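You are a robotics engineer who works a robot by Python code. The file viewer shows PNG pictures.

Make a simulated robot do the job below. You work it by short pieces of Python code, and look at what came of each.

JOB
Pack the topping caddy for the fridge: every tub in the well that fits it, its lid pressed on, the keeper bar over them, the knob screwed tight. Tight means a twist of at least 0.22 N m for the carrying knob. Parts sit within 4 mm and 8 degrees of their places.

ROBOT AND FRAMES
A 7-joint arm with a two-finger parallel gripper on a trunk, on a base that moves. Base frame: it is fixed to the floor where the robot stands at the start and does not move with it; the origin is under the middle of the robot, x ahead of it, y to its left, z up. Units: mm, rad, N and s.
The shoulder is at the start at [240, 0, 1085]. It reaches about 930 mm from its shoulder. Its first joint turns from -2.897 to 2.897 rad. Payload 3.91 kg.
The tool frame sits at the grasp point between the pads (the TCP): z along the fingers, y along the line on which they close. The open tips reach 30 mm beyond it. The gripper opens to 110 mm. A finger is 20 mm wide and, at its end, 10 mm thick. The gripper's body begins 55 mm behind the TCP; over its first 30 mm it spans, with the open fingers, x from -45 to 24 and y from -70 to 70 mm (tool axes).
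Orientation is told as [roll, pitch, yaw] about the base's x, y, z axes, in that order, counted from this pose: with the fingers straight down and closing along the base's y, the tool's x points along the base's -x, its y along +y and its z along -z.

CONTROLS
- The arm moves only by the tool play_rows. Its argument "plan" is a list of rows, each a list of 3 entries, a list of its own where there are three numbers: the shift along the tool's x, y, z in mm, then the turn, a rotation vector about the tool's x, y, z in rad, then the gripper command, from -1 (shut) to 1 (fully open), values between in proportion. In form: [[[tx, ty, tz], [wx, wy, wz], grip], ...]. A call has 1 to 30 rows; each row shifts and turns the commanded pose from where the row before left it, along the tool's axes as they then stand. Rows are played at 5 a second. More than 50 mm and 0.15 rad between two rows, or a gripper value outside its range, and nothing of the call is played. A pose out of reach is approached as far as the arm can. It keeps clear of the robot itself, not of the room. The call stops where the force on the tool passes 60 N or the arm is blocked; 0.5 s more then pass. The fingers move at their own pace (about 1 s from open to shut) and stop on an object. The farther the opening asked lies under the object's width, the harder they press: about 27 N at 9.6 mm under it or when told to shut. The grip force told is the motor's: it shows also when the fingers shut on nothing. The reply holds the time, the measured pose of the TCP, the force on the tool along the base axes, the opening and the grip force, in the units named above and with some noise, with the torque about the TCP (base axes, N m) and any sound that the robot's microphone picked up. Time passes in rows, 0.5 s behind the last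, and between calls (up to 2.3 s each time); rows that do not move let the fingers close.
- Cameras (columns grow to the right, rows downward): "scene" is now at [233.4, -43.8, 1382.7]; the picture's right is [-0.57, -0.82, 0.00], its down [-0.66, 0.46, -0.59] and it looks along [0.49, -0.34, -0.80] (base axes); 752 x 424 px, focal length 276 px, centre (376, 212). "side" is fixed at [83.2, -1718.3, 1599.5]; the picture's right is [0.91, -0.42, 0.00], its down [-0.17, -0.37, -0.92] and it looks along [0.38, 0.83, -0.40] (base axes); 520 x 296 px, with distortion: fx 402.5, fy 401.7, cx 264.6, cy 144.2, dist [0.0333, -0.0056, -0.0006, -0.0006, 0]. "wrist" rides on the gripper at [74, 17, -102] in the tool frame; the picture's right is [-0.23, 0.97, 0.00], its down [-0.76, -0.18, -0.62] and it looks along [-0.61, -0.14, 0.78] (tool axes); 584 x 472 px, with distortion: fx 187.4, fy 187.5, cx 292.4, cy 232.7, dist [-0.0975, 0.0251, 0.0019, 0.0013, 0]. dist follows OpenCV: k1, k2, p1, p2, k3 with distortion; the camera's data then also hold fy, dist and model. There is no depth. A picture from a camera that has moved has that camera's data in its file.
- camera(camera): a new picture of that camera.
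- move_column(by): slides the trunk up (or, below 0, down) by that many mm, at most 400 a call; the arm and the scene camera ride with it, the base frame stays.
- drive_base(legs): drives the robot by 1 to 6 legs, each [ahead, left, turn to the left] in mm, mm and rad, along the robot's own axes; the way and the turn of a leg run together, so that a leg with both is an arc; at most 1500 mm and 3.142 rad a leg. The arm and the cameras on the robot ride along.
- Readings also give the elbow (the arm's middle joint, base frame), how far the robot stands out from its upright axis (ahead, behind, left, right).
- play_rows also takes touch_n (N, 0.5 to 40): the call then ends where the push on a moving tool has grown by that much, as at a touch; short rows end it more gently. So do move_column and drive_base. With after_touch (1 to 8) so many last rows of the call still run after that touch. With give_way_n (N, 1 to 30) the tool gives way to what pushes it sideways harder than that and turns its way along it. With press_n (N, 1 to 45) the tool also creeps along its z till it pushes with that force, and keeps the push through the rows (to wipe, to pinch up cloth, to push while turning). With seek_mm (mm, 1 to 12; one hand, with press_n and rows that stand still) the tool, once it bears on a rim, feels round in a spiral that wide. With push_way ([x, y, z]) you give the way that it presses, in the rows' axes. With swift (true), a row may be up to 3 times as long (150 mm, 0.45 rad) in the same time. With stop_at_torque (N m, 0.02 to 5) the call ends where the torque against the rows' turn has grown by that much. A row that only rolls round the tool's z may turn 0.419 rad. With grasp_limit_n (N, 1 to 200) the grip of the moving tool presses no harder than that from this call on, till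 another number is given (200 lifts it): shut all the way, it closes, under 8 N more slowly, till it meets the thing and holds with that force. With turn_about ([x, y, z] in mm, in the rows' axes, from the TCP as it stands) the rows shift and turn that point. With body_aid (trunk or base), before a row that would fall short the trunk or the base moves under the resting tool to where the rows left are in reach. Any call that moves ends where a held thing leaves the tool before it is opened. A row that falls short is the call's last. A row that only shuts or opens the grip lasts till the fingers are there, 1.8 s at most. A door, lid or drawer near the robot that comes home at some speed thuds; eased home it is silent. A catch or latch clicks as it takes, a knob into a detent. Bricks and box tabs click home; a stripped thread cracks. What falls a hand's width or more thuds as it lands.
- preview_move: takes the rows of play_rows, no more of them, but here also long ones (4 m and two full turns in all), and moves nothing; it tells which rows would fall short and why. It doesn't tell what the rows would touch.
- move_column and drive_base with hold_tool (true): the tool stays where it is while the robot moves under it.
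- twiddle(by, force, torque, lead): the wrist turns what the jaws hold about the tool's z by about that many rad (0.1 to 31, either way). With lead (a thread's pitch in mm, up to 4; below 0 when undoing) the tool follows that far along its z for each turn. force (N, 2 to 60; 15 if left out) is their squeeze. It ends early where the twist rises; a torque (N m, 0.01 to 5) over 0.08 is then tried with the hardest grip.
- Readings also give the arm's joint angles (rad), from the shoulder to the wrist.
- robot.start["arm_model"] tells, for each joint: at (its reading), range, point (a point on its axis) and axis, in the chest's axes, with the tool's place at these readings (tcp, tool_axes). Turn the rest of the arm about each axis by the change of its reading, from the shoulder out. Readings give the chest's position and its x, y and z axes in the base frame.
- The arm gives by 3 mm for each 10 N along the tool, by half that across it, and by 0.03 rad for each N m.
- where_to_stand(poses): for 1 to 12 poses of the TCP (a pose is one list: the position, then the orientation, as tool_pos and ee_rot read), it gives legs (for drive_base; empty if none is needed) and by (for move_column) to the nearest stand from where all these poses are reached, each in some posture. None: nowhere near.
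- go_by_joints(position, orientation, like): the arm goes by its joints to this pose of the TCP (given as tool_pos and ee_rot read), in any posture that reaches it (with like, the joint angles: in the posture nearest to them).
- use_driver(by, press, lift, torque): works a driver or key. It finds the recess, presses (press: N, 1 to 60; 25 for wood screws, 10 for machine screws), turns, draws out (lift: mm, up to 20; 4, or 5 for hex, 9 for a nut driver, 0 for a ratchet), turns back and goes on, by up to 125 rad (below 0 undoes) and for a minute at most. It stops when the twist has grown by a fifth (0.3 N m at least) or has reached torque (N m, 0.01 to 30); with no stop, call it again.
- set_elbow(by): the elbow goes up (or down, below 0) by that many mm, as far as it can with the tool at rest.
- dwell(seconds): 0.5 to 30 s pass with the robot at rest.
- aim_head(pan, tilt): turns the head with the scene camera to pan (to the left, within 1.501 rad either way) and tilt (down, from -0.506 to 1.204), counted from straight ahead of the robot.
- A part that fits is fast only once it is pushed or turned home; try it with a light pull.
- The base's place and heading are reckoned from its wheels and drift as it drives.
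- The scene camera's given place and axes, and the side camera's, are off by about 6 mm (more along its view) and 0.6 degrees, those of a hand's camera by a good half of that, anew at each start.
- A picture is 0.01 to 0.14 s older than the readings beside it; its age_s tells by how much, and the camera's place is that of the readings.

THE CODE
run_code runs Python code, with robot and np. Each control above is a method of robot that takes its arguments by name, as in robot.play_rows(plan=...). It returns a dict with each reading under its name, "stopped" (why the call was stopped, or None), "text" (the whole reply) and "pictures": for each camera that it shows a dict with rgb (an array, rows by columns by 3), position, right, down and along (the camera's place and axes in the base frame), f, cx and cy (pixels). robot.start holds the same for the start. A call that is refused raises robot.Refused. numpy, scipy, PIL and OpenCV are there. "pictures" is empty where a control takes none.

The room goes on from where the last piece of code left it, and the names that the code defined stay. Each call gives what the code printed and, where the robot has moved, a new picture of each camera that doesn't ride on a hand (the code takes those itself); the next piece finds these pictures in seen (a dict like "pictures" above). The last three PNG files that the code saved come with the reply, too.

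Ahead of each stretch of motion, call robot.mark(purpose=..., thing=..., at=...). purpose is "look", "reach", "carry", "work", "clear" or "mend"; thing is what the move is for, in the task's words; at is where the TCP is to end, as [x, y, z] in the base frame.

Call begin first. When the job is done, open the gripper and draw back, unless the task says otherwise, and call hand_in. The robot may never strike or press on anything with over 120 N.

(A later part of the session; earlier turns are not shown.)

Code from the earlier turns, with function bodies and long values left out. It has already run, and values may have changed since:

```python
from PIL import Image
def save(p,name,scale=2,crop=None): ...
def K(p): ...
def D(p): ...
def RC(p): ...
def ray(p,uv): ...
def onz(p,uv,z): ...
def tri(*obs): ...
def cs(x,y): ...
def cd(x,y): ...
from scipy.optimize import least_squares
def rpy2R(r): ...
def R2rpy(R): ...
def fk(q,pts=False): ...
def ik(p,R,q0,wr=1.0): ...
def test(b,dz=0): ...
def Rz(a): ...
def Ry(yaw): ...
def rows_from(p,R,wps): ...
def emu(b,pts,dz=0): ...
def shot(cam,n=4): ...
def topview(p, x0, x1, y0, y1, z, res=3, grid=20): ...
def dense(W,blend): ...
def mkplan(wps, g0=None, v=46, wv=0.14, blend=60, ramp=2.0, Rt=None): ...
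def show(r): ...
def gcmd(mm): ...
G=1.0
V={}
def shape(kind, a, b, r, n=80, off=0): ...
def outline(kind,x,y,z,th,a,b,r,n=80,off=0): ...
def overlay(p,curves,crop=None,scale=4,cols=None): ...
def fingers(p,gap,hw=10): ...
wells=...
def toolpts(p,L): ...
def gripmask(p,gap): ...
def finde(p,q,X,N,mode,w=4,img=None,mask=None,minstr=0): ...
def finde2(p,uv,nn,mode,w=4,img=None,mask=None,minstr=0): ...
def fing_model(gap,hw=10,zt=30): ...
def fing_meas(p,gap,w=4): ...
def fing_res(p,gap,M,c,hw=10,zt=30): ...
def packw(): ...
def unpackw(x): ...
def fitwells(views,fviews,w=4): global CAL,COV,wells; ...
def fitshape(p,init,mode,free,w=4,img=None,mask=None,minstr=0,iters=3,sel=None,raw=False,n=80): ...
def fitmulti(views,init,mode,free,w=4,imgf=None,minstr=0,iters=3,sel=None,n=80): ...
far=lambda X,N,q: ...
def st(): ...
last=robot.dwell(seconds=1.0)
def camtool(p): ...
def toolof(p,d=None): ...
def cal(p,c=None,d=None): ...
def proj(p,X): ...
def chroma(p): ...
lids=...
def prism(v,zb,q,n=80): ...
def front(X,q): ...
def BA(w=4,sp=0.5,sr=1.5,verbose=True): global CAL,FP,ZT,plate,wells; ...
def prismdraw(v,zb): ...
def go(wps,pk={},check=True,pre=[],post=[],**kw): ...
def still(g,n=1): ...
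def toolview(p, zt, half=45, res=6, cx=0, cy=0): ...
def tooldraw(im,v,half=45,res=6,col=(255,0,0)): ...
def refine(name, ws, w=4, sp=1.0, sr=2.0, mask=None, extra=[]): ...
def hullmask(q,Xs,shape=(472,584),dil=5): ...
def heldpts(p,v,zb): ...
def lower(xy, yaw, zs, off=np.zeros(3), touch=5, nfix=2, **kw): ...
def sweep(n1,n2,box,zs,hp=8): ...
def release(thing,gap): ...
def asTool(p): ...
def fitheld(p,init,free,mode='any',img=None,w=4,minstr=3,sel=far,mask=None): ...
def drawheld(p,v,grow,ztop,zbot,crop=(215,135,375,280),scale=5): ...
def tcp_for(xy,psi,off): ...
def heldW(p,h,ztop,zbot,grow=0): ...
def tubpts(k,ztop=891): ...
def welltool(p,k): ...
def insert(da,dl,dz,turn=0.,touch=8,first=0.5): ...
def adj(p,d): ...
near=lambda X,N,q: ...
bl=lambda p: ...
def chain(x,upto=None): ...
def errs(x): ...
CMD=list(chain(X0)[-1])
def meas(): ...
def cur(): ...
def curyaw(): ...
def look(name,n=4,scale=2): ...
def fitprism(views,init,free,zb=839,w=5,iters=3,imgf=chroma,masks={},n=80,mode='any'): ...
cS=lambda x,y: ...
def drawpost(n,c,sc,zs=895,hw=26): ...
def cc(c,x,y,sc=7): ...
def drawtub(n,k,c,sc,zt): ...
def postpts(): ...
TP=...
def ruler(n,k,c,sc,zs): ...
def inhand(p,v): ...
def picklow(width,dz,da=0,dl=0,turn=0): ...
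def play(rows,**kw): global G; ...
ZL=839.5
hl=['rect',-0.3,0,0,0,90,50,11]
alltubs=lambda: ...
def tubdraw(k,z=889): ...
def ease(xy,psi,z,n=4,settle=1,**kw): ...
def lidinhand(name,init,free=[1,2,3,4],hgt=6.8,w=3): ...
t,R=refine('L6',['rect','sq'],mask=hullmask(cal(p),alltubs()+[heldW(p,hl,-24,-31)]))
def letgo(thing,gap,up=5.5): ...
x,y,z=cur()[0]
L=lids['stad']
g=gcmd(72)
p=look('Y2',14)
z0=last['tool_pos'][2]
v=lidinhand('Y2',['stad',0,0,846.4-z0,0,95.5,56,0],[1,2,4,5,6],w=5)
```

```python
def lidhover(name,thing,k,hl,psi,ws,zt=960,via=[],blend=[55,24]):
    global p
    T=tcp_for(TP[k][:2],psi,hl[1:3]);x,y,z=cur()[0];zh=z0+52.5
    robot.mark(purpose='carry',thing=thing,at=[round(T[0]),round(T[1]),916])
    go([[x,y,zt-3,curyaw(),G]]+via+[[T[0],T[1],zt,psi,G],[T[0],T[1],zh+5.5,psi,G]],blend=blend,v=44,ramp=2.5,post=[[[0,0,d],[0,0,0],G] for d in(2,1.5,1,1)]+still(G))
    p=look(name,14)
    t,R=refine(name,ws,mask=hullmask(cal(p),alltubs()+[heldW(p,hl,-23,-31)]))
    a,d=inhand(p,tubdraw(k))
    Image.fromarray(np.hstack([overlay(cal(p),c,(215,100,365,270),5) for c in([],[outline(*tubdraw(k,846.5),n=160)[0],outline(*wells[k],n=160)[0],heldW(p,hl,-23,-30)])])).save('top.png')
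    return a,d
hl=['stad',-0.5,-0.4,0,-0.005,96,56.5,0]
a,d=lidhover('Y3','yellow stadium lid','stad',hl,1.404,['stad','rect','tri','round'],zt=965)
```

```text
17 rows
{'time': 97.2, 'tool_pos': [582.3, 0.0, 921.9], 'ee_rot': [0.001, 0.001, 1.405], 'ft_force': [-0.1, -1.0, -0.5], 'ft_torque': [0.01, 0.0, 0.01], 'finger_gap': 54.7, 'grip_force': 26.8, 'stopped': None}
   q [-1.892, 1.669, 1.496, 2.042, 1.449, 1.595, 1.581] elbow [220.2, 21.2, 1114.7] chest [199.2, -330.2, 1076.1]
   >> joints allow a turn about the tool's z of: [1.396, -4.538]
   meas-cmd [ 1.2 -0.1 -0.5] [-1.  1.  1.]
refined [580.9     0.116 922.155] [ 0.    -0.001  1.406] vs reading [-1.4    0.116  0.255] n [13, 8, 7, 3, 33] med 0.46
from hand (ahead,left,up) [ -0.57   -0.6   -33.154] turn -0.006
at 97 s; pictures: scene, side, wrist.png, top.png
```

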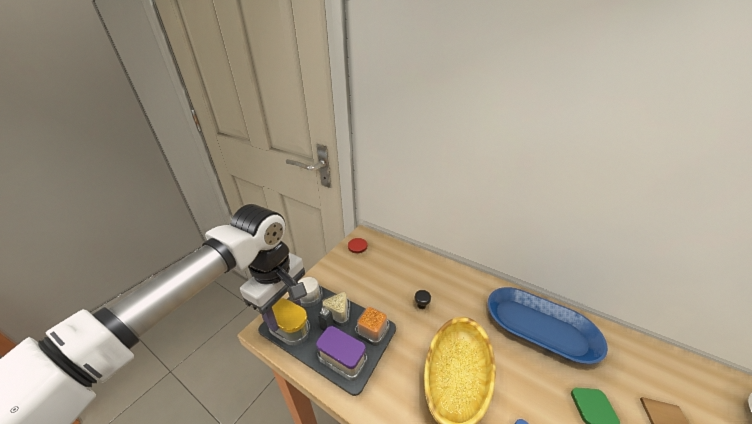

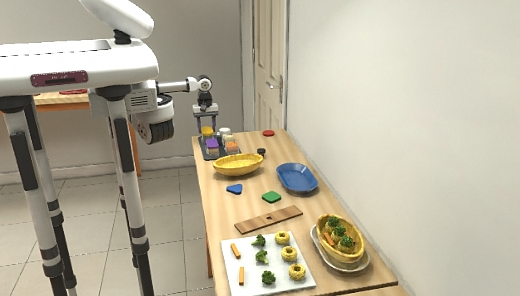

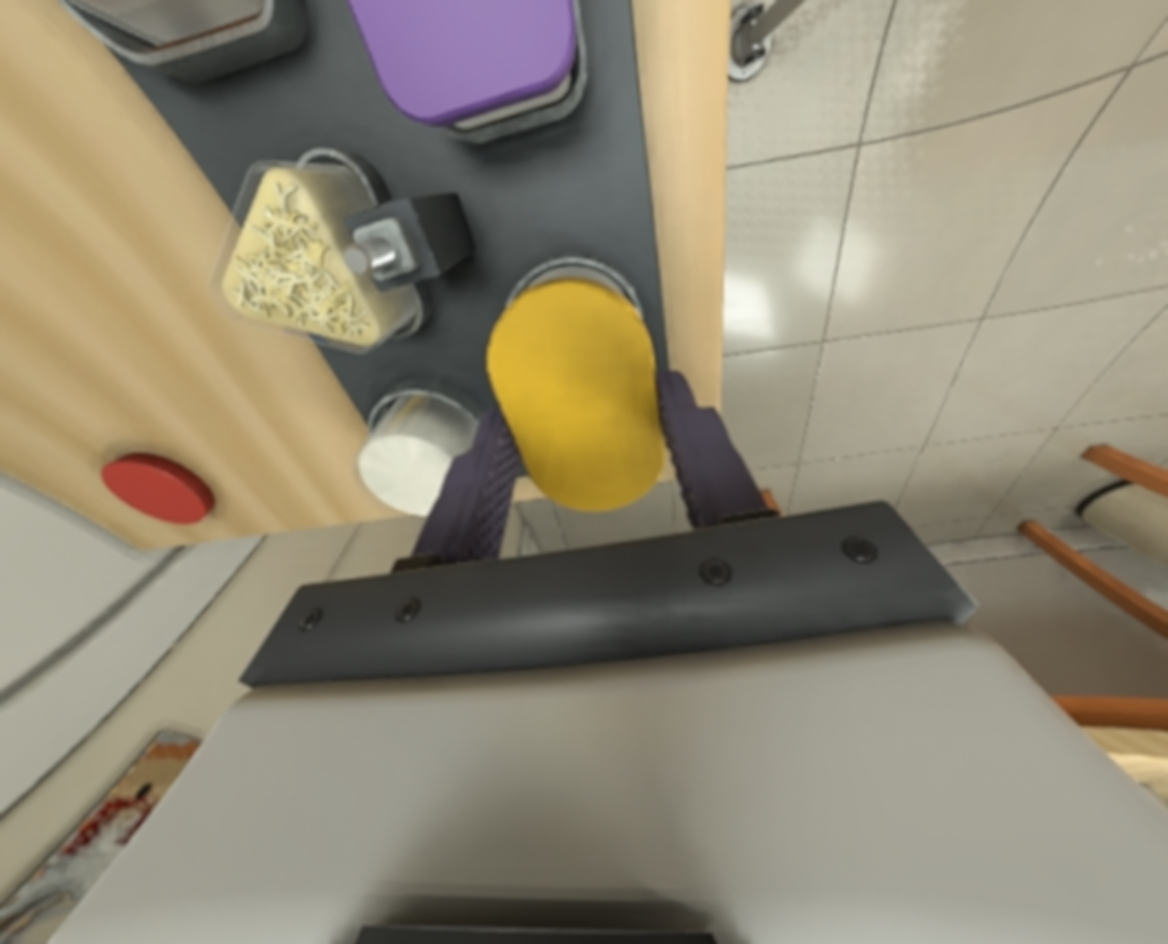

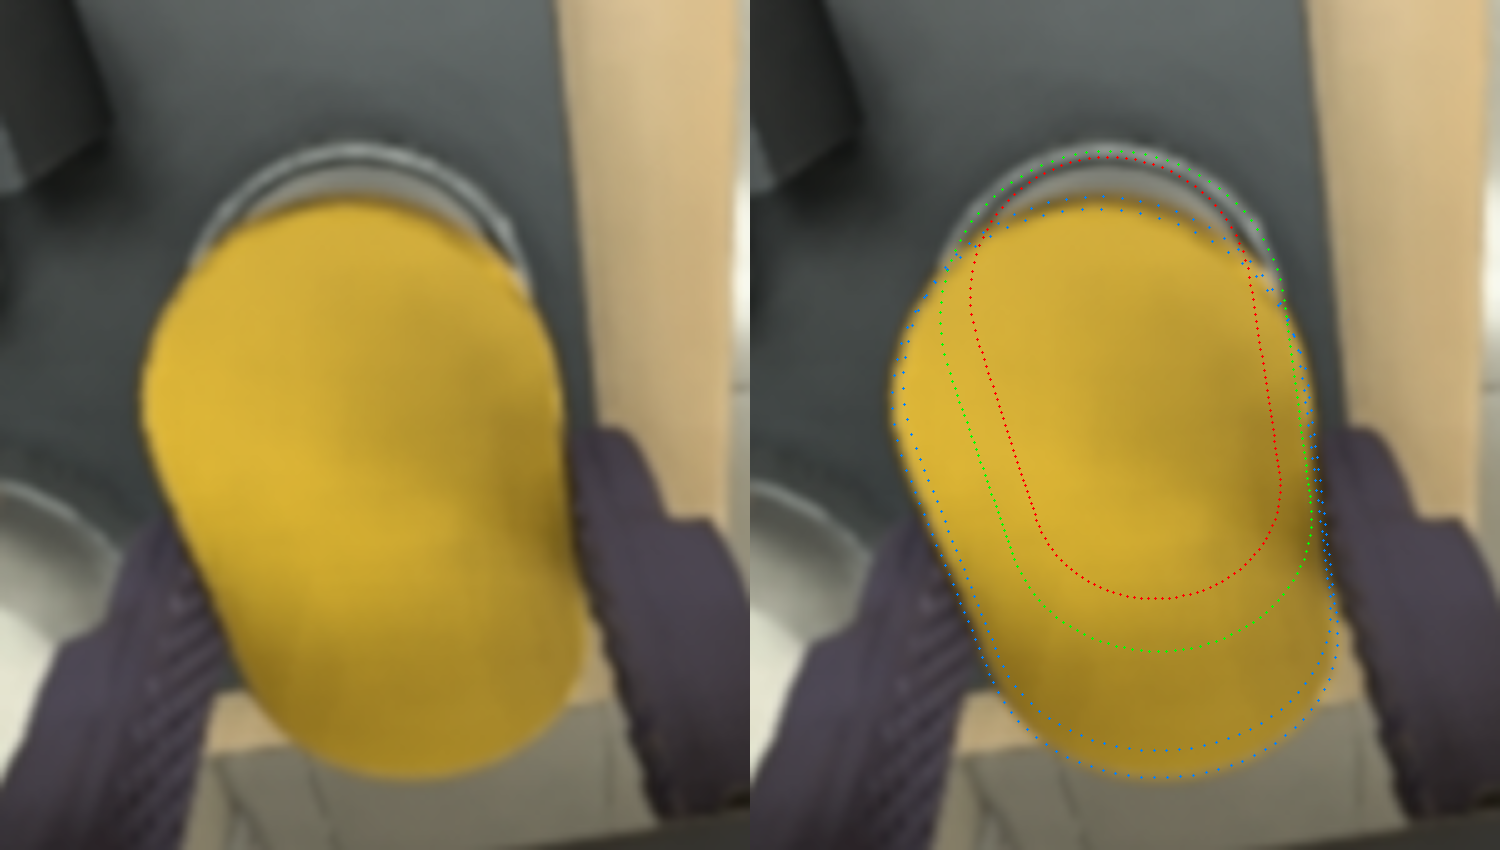

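```python
def seton(thing,da,dl,turn=0):
    r=play([[[-da,dl,0.4],[0,0,-turn],G]]+[[[0,0,d],[0,0,0],G] for d in(1,1.2,1.2,1.2,1.2,1.2,1.2,1.2,1.2)],touch_n=4)
    h=r['tool_pos'][2]-z0;print('height over pick',round(h,1))
    if not r['stopped'] or h>47.2: print('NOT SEATED');return r
    robot.mark(purpose='work',thing=thing,at=[round(a) for a in r['tool_pos']])
    return play(still(G,5),press_n=22)
r=seton('yellow stadium lid',0.5,0)
p=look('Y4',10)
```

```text
{'time': 99.8, 'tool_pos': [581.5, -0.6, 914.7], 'ee_rot': [0.001, 0.001, 1.405], 'ft_force': [-0.1, -0.2, 0.5], 'ft_torque': [0.01, 0.03, 0.0], 'finger_gap': 54.7, 'grip_force': 26.7, 'stopped': "stopped in row 10: the force on the tool changed by as much as was asked; the commanded pose now lies on the row's line, as far along as the tool got"}
   q [-1.892, 1.66, 1.511, 2.044, 1.464, 1.585, 1.581] elbow [220.4, 24.0, 1112.8] chest [199.2, -330.2, 1076.0]
   >> joints allow a turn about the tool's z of: [1.396, -4.538]
   >> stopped in row 10: the force on the tool changed by as much as was asked; the commanded pose now lies on the row's line, as far along as the tool got
   meas-cmd [ 0.3 -1.1  0. ] [-1.  1.  1.]
height over pick 44.8
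{'time': 101.0, 'tool_pos': [581.4, -0.6, 914.3], 'ee_rot': [-0.001, 0.001, 1.405], 'ft_force': [-0.1, 0.9, 23.5], 'ft_torque': [-0.12, 0.12, 0.01], 'finger_gap': 54.7, 'grip_force': 26.9, 'stopped': None}
   q [-1.89, 1.658, 1.515, 2.04, 1.468, 1.583, 1.581] elbow [222.4, 23.6, 1110.7] chest [199.6, -330.3, 1078.4]
   >> mean force: [-0.34, 0.04, 18.14]
   >> joints allow a turn about the tool's z of: [1.396, -4.538]
   >> heard: snap
   meas-cmd [ 0.1 -1.1  0. ] [-1. -1.  1.]
at 101 s; pictures: scene, side, wrist.png
```

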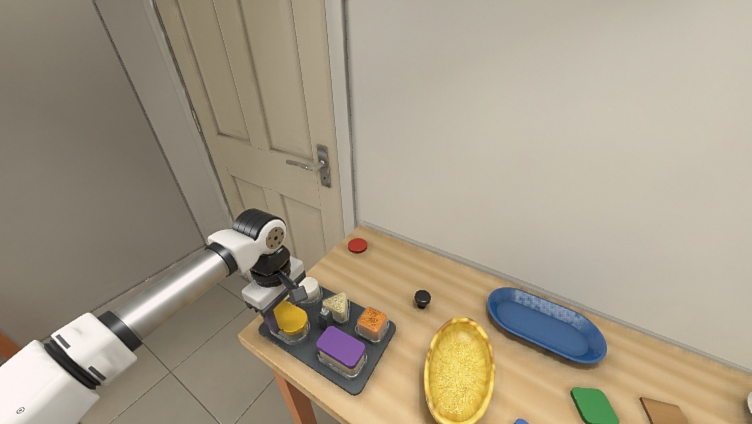

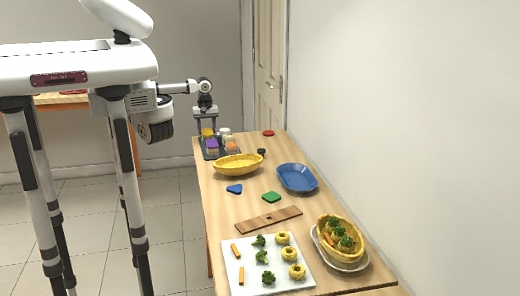

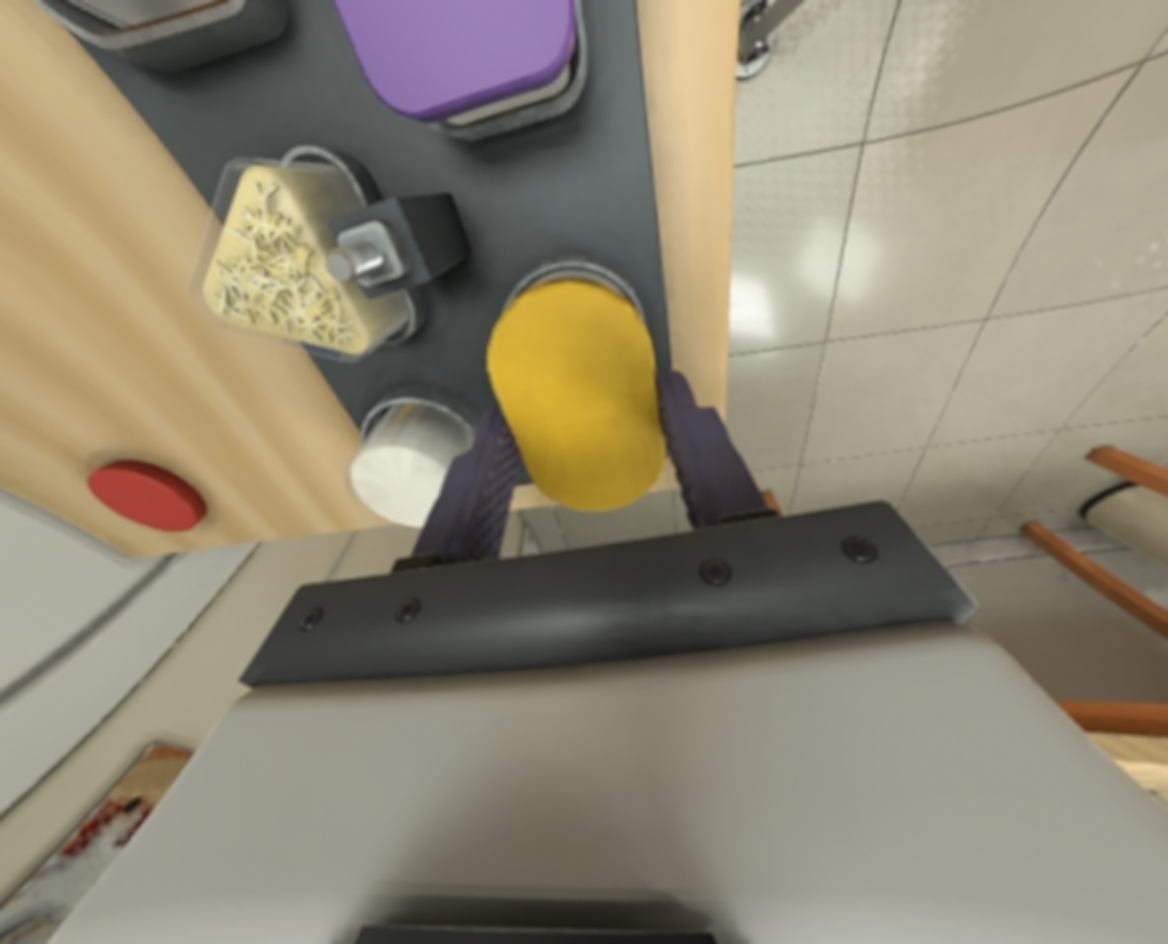

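```python
letgo('yellow stadium lid',66,up=8)
x,y,z=cur()[0];L=lids['round']
robot.mark(purpose='reach',thing='red round lid',at=[round(L[1]),round(L[2]),870])
g=gcmd(76)
go([[x,y,958,1.40,G],[L[1]-0.8,L[2],952,1.38,g],[L[1]-0.8,L[2],876.5,1.38,g]],blend=[22,50],v=44,ramp=2.5)
r=picklow(58,[2,1.5,1.2,1.2,1.2,1.2,1.2,1.2,1.2])
p=look('R2',14);z0=last['tool_pos'][2]
v=lidinhand('R2',['round',0,0,846.4-z0,0,59.5,0,0],[1,2,5],w=5)
Image.fromarray(overlay(asTool(p),prismdraw(v,v[3]-6.8),(200,110,400,280),5)).save('top.png')
```

```text
{'time': 101.9, 'tool_pos': [580.8, 0.3, 912.2], 'ee_rot': [0.001, 0.001, 1.405], 'ft_force': [1.2, -0.8, 0.7], 'ft_torque': [0.0, -0.03, 0.01], 'finger_gap': 66.1, 'grip_force': 0.1, 'stopped': None}
   q [-1.892, 1.658, 1.515, 2.044, 1.468, 1.581, 1.581] elbow [222.4, 23.6, 1110.7] chest [198.9, -329.3, 1079.2]
   >> joints allow a turn about the tool's z of: [1.396, -4.538]
   meas-cmd [ -0.5  -0.2 -10.1] [-1.  1.  1.]
12 rows
{'time': 105.3, 'tool_pos': [886.8, -33.1, 876.4], 'ee_rot': [0.0, 0.004, 1.382], 'ft_force': [-0.3, -0.2, -0.1], 'ft_torque': [0.01, 0.02, 0.02], 'finger_gap': 75.7, 'grip_force': 0.0, 'stopped': None}
   q [-0.995, 1.613, 1.63, 1.052, 1.501, 1.539, 1.703] elbow [523.7, -47.9, 1092.4] chest [199.0, -329.2, 1079.3]
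   >> joints allow a turn about the tool's z of: [1.222, -4.712]
   meas-cmd [ 0.4 -1.2 -0.1] [-4.  1.  2.]
{'time': 108.2, 'tool_pos': [885.9, -32.4, 870.1], 'ee_rot': [0.0, 0.004, 1.382], 'ft_force': [0.2, -0.1, -0.3], 'ft_torque': [0.02, -0.01, -0.02], 'finger_gap': 58.5, 'grip_force': 27.2, 'stopped': None}
   q [-0.995, 1.604, 1.635, 1.049, 1.506, 1.531, 1.707] elbow [525.2, -47.6, 1084.8] chest [199.0, -329.2, 1079.3]
   >> joints allow a turn about the tool's z of: [1.222, -4.712]
   >> a touch in row 8; it went on from row 10
   meas-cmd [-0.5 -0.4  4.7] [-4.  1.  2.]
lid in hand [  0.698  -0.358 -23.7     0.     60.078   0.      0.   ] 0.25 59
at 108 s; pictures: scene, side, wrist.png, top.png
```

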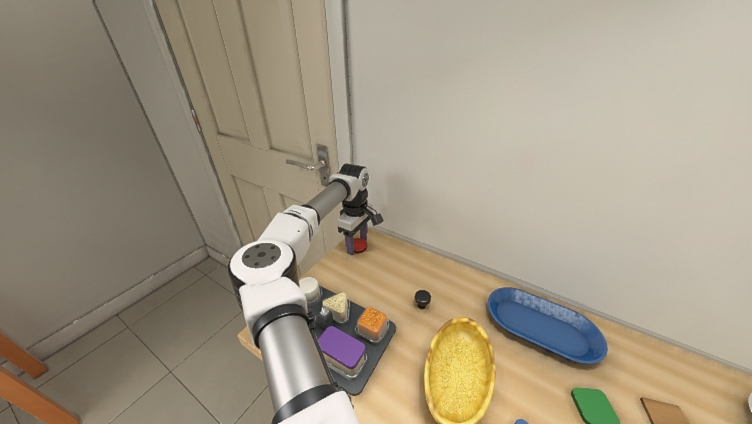

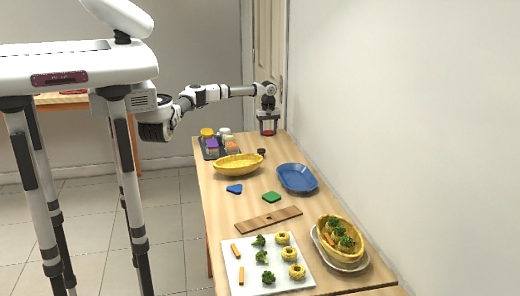

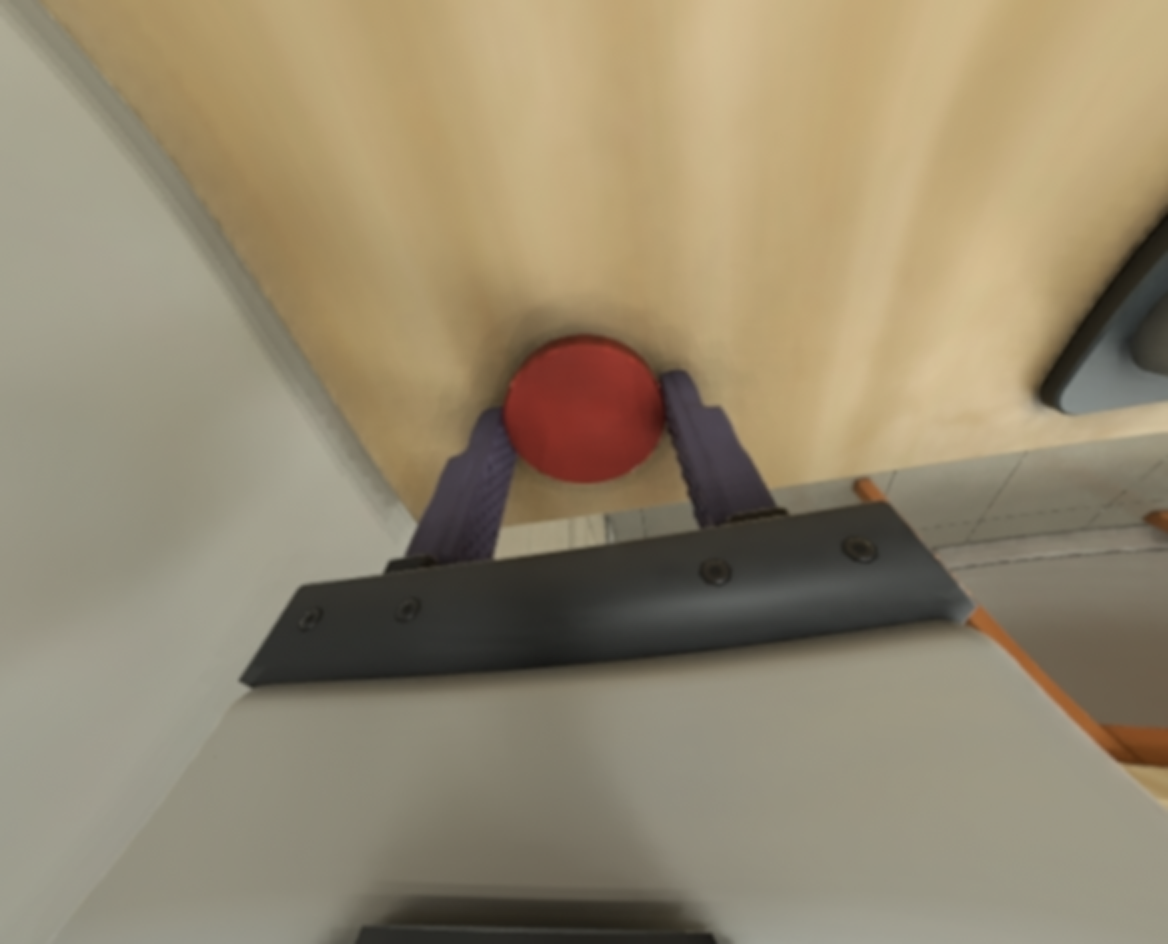

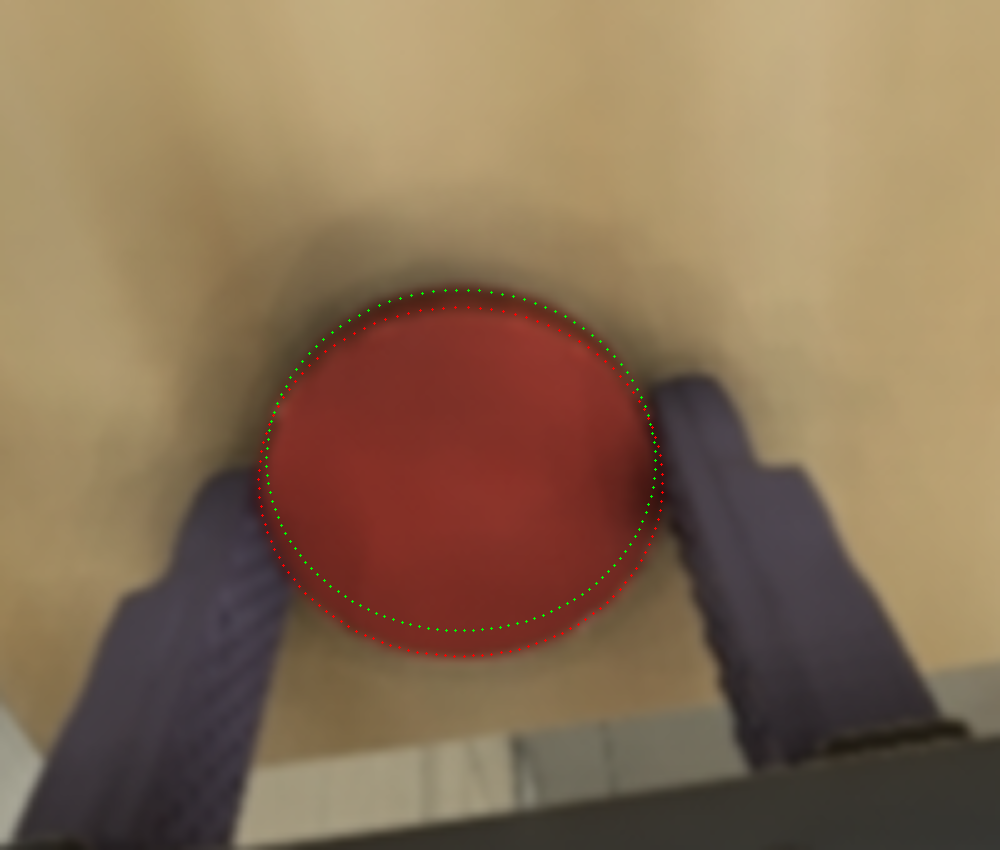

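```python
hl=['round',0.7,-0.3,0,0,59.8,0,0]
TP['round']=[671.8,5.8,0]
a,d=lidhover('R3','red round lid','round',hl,1.40,['round','stad','tri','rect'],zt=950)
```

```text
14 rows
{'time': 111.1, 'tool_pos': [673.0, 5.8, 924.1], 'ee_rot': [-0.003, -0.005, 1.399], 'ft_force': [0.0, 0.0, -0.1], 'ft_torque': [0.01, 0.03, -0.01], 'finger_gap': 58.5, 'grip_force': 27.3, 'stopped': None}
   q [-1.637, 1.698, 1.541, 1.801, 1.443, 1.569, 1.574] elbow [312.3, 29.0, 1127.4] chest [199.1, -329.2, 1079.3]
   >> joints allow a turn about the tool's z of: [1.396, -4.538]
   meas-cmd [1.6 0.6 1.5] [ 4. -4. -1.]
refined [671.626   3.879 923.617] [-0.003 -0.006  1.399] vs reading [-1.374 -1.921 -0.483] n [3, 18, 24, 0, 22] med 0.2
from hand (ahead,left,up) [  1.722   0.275 -34.627] turn -1.399
at 111 s; pictures: scene, side, wrist.png, top.png
```

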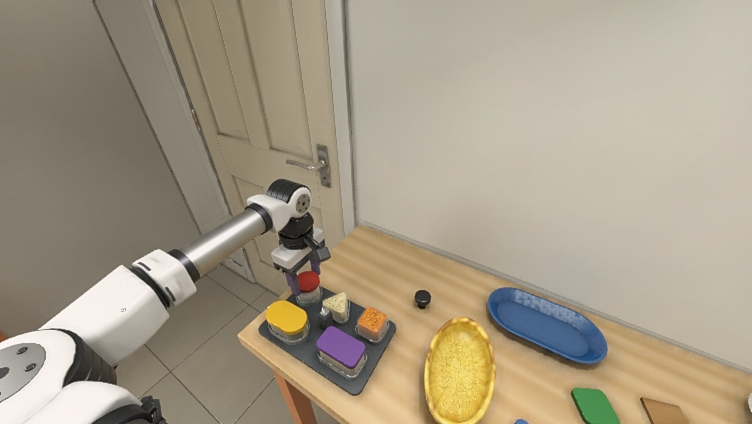

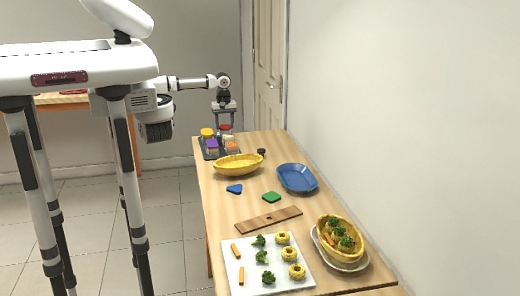

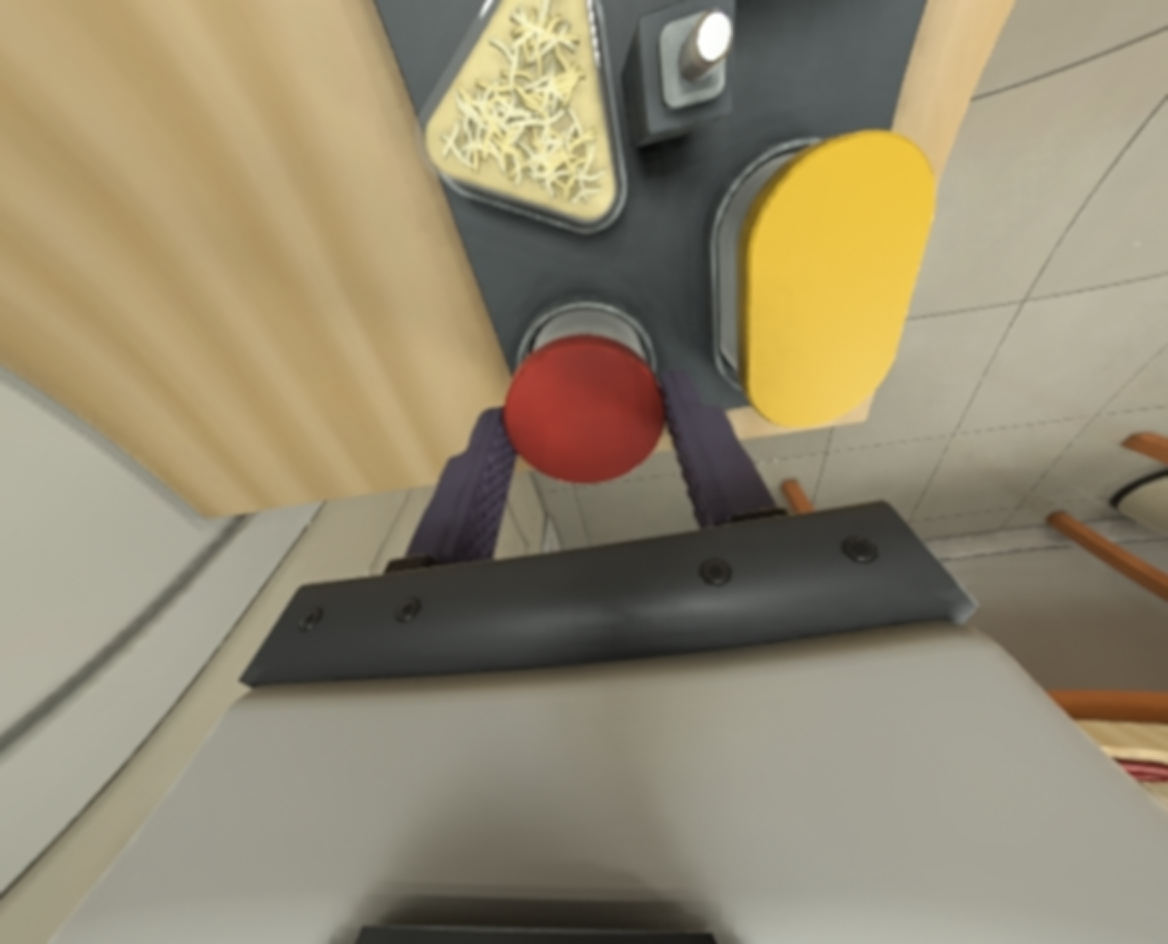

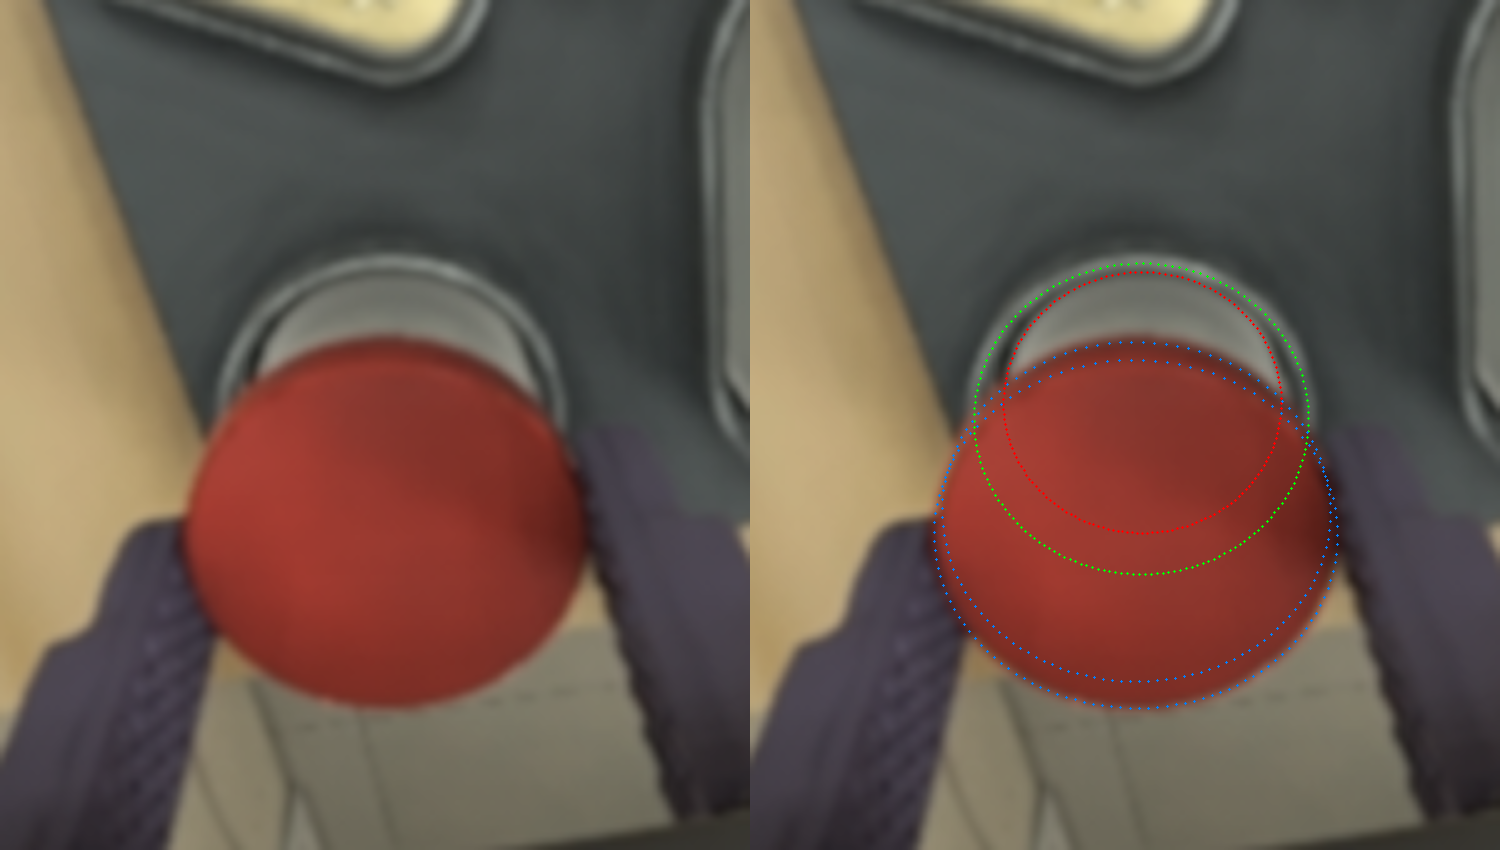

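```python
def seton(thing,da,dl,turn=0,dz=(1.2,)*10):
    r=play([[[-da,dl,0.4],[0,0,-turn],G]]+[[[0,0,d],[0,0,0],G] for d in dz],touch_n=4)
    h=r['tool_pos'][2]-z0;print('height over pick',round(h,1))
    if not r['stopped'] or h>47.2: print('NOT SEATED');return r
    robot.mark(purpose='work',thing=thing,at=[round(a) for a in r['tool_pos']])
    return play(still(G,5),press_n=22)
r=seton('red round lid',1.1,0.1)
p=look('R4',10)
```

```text
{'time': 113.8, 'tool_pos': [671.3, 5.8, 915.5], 'ee_rot': [-0.003, -0.005, 1.399], 'ft_force': [0.1, 0.4, 1.1], 'ft_torque': [-0.05, 0.06, -0.03], 'finger_gap': 58.5, 'grip_force': 27.2, 'stopped': "stopped in row 11: the force on the tool changed by as much as was asked; the commanded pose now lies on the row's line, as far along as the tool got"}
   q [-1.641, 1.688, 1.555, 1.805, 1.457, 1.559, 1.578] elbow [307.9, 26.0, 1119.9] chest [198.9, -329.2, 1079.2]
   >> joints allow a turn about the tool's z of: [1.396, -4.538]
   >> stopped in row 11: the force on the tool changed by as much as was asked; the commanded pose now lies on the row's line, as far along as the tool got
   meas-cmd [-0.3 -0.5 -0. ] [ 4. -4. -1.]
height over pick 45.4
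{'time': 115.0, 'tool_pos': [669.9, 5.9, 913.7], 'ee_rot': [-0.003, -0.007, 1.399], 'ft_force': [0.3, -1.8, 20.2], 'ft_torque': [-0.03, 0.0, 0.05], 'finger_gap': 58.5, 'grip_force': 27.1, 'stopped': None}
   q [-1.641, 1.684, 1.559, 1.805, 1.463, 1.552, 1.578] elbow [309.9, 28.9, 1118.9] chest [198.0, -330.9, 1078.5]
   >> mean force: [0.06, -1.09, 16.06]
   >> joints allow a turn about the tool's z of: [1.396, -4.538]
   >> heard: snap
   meas-cmd [-1.7 -0.4 -0. ] [ 6. -4. -1.]
at 115 s; pictures: scene, side, wrist.png
```

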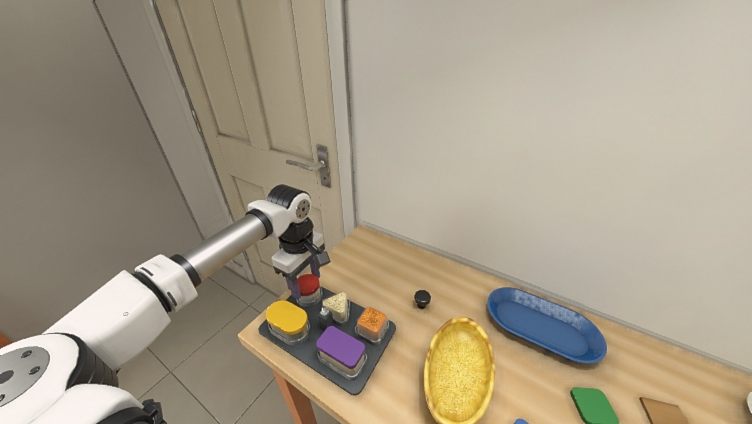

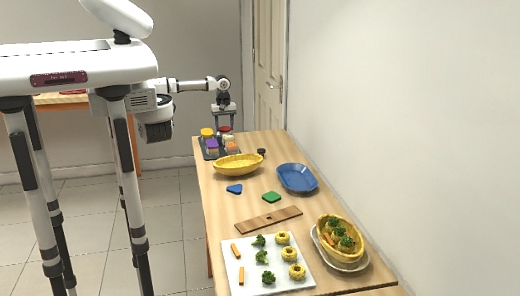

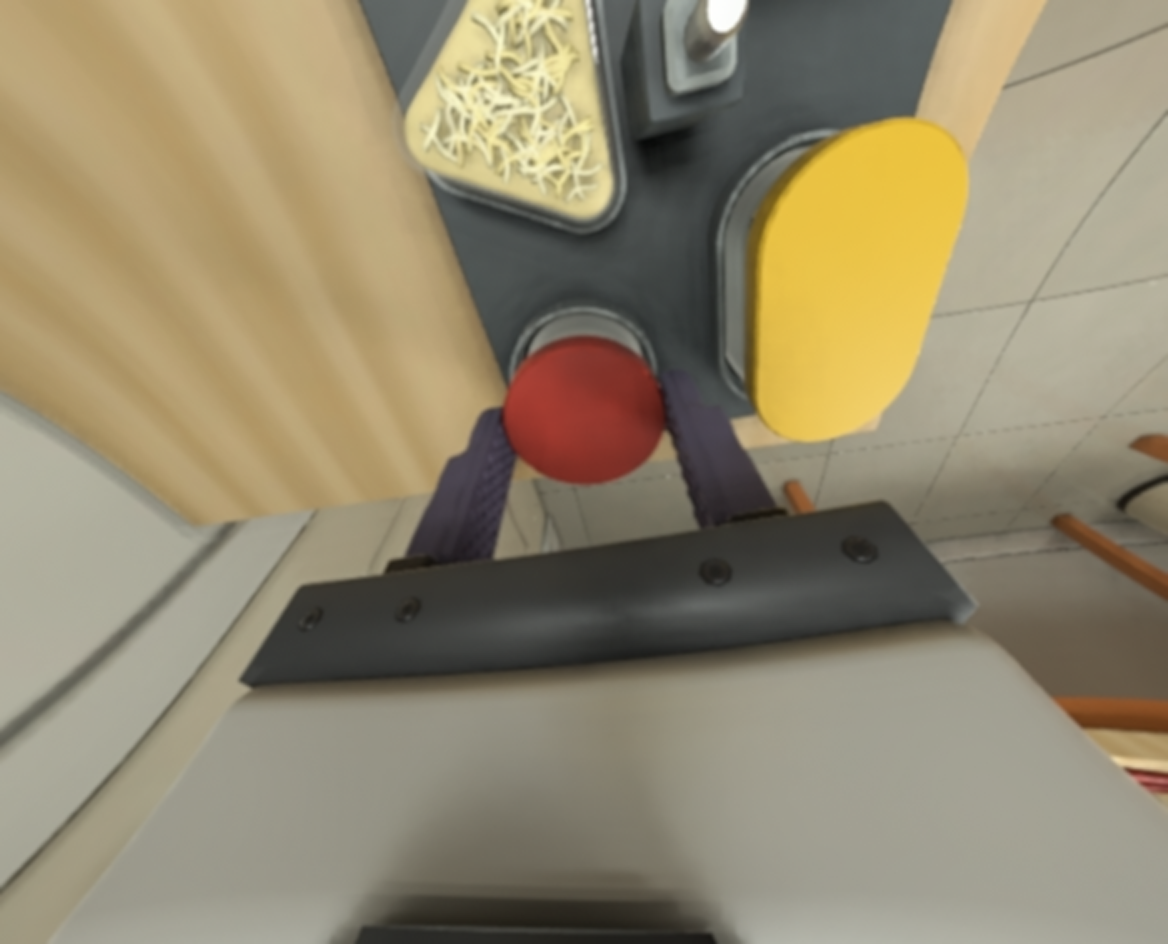

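```python
L=fitprism(['R'],['tri',537.5,-482,846.4,-1.547,23.9,0,12.3],[1,2,4],zb=ZL,w=5);lids['tri']=L
th=L[4]+4*np.pi/3;psi=th-np.pi/2;T=np.array(L[1:3])+5.8*np.array([np.cos(th),np.sin(th)]);print(T,psi)
letgo('red round lid',68,up=8)
x,y,z=cur()[0]
robot.mark(purpose='reach',thing='blue triangle lid',at=[round(T[0]),round(T[1]),870])
g=gcmd(78)
go([[x,y,968,1.40,G],[640,-330,975,1.2,g],[T[0],T[1],965,psi,g],[T[0],T[1],878,psi,g]],blend=[25,150,38],v=46,ramp=2.5)
p=look('B1',10)
v=fitprism(['B1'],L,[1,2,4],zb=ZL,w=6);a,d=inhand(p,v)
```

```text
tri [ 538.42  -481.662  846.4     -1.542   23.9      0.      12.3  ] rms 0.27 [66]
[ 533.317 -478.906] 1.0755340309496209
{'time': 116.0, 'tool_pos': [671.5, 7.0, 913.1], 'ee_rot': [0.003, 0.001, 1.401], 'ft_force': [-0.5, 0.7, 0.3], 'ft_torque': [-0.02, -0.01, 0.01], 'finger_gap': 67.5, 'grip_force': 0.1, 'stopped': None}
   q [-1.635, 1.684, 1.56, 1.796, 1.457, 1.557, 1.578] elbow [312.0, 30.3, 1117.7] chest [199.7, -330.0, 1077.6]
   >> joints allow a turn about the tool's z of: [1.396, -4.538]
   meas-cmd [-0.1  0.7 -8.6] [-1.  3.  1.]
17 rows
{'time': 119.7, 'tool_pos': [533.1, -478.7, 877.8], 'ee_rot': [-0.003, 0.003, 1.075], 'ft_force': [0.7, -0.4, -0.1], 'ft_torque': [0.0, -0.03, 0.0], 'finger_gap': 77.6, 'grip_force': 0.1, 'stopped': None}
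   q [-0.698, 1.831, 1.667, 2.55, 1.503, 1.299, 0.234] elbow [590.9, -134.4, 1176.5] chest [199.7, -330.4, 1085.9]
   >> joints allow a turn about the tool's z of: [2.793, -3.142]
   meas-cmd [-0.2  0.2 -0.2] [-4. -1. -1.]
tri [ 537.701 -481.632  846.4     -1.53    23.9      0.      12.3  ] rms 0.6 [78]
from hand (ahead,left,up) [  0.008  -5.153 -31.287] turn -2.606
at 120 s; pictures: scene, side, wrist.png
```

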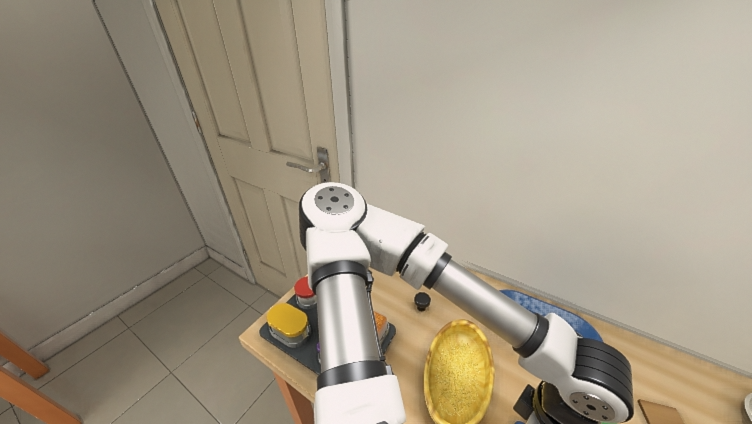

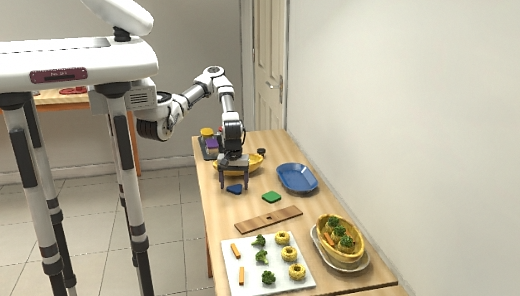

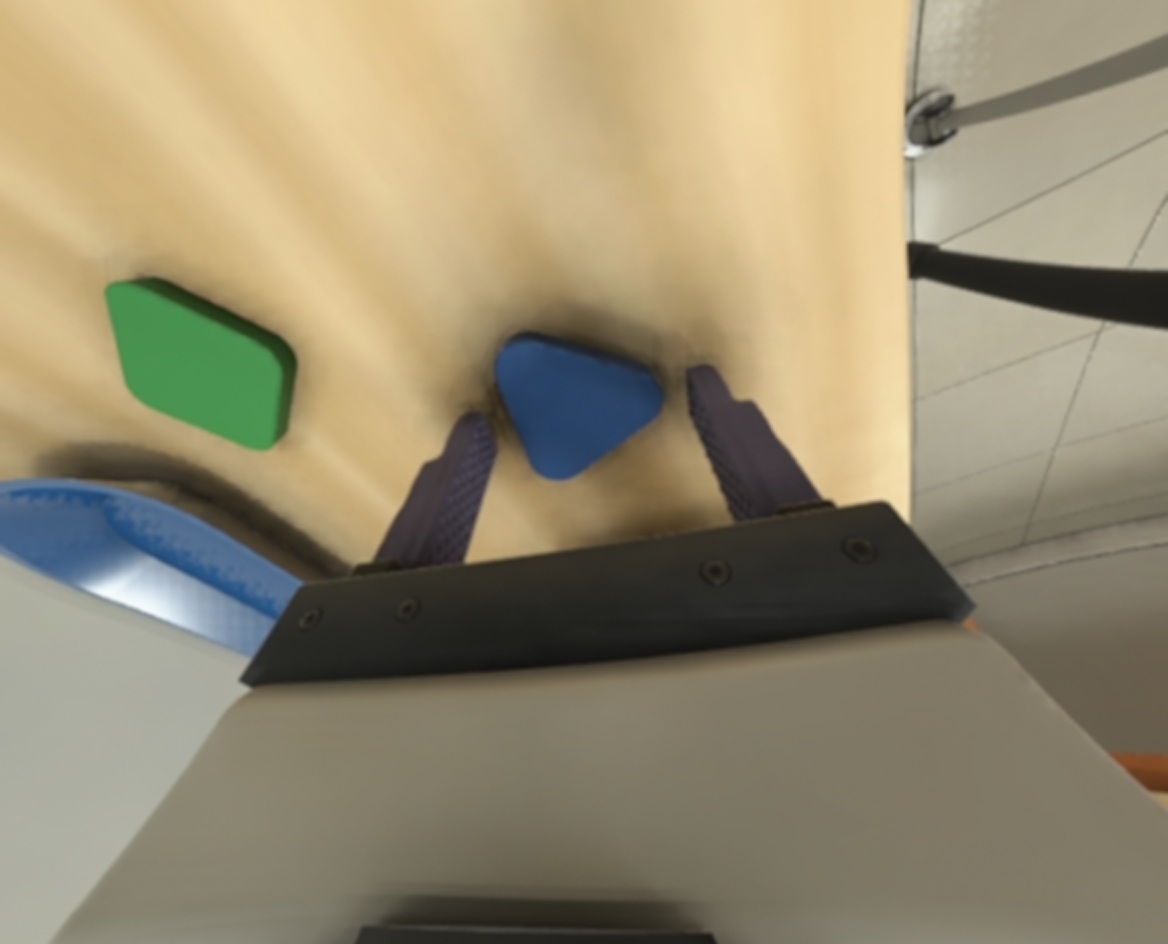

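```python
r=picklow(58,[2.5,2,1.5,1.2,1.2,1.2,1.2,1.2,1.2],dl=0.4,turn=0.01)
p=look('B2',14);z0=last['tool_pos'][2]
v=lidinhand('B2',['tri',0,-5.8,846.4-z0,np.pi/2,23.9,0,12.3],[1,2,4,5,7],w=5)
v2=lidinhand('B2',['tri',0,-5.8,846.4-z0,np.pi/2,23.9,0,12.3],[1,2,3,4],w=5)
Image.fromarray(overlay(asTool(p),prismdraw(v,v[3]-6.8),(200,110,400,280),5)).save('top.png')
```

```text
{'time': 122.5, 'tool_pos': [533.4, -480.1, 871.2], 'ee_rot': [-0.003, 0.003, 1.084], 'ft_force': [1.2, -0.6, -0.1], 'ft_torque': [-0.01, 0.02, 0.0], 'finger_gap': 58.2, 'grip_force': 27.1, 'stopped': None}
   q [-0.688, 1.824, 1.689, 2.548, 1.525, 1.292, 0.216] elbow [593.0, -133.0, 1172.7] chest [199.7, -330.4, 1085.9]
   >> joints allow a turn about the tool's z of: [2.793, -3.142]
   >> a touch in row 7; it went on from row 10
   meas-cmd [ 0.4 -1.4  5.6] [-4. -1. -2.]
lid in hand [  0.974  -5.964 -24.8     1.569  24.242   0.     13.586] 0.3 57
lid in hand [  0.717  -5.505 -24.371   1.564  23.9     0.     12.3  ] 0.39 58
at 123 s; pictures: scene, side, wrist.png, top.png
```

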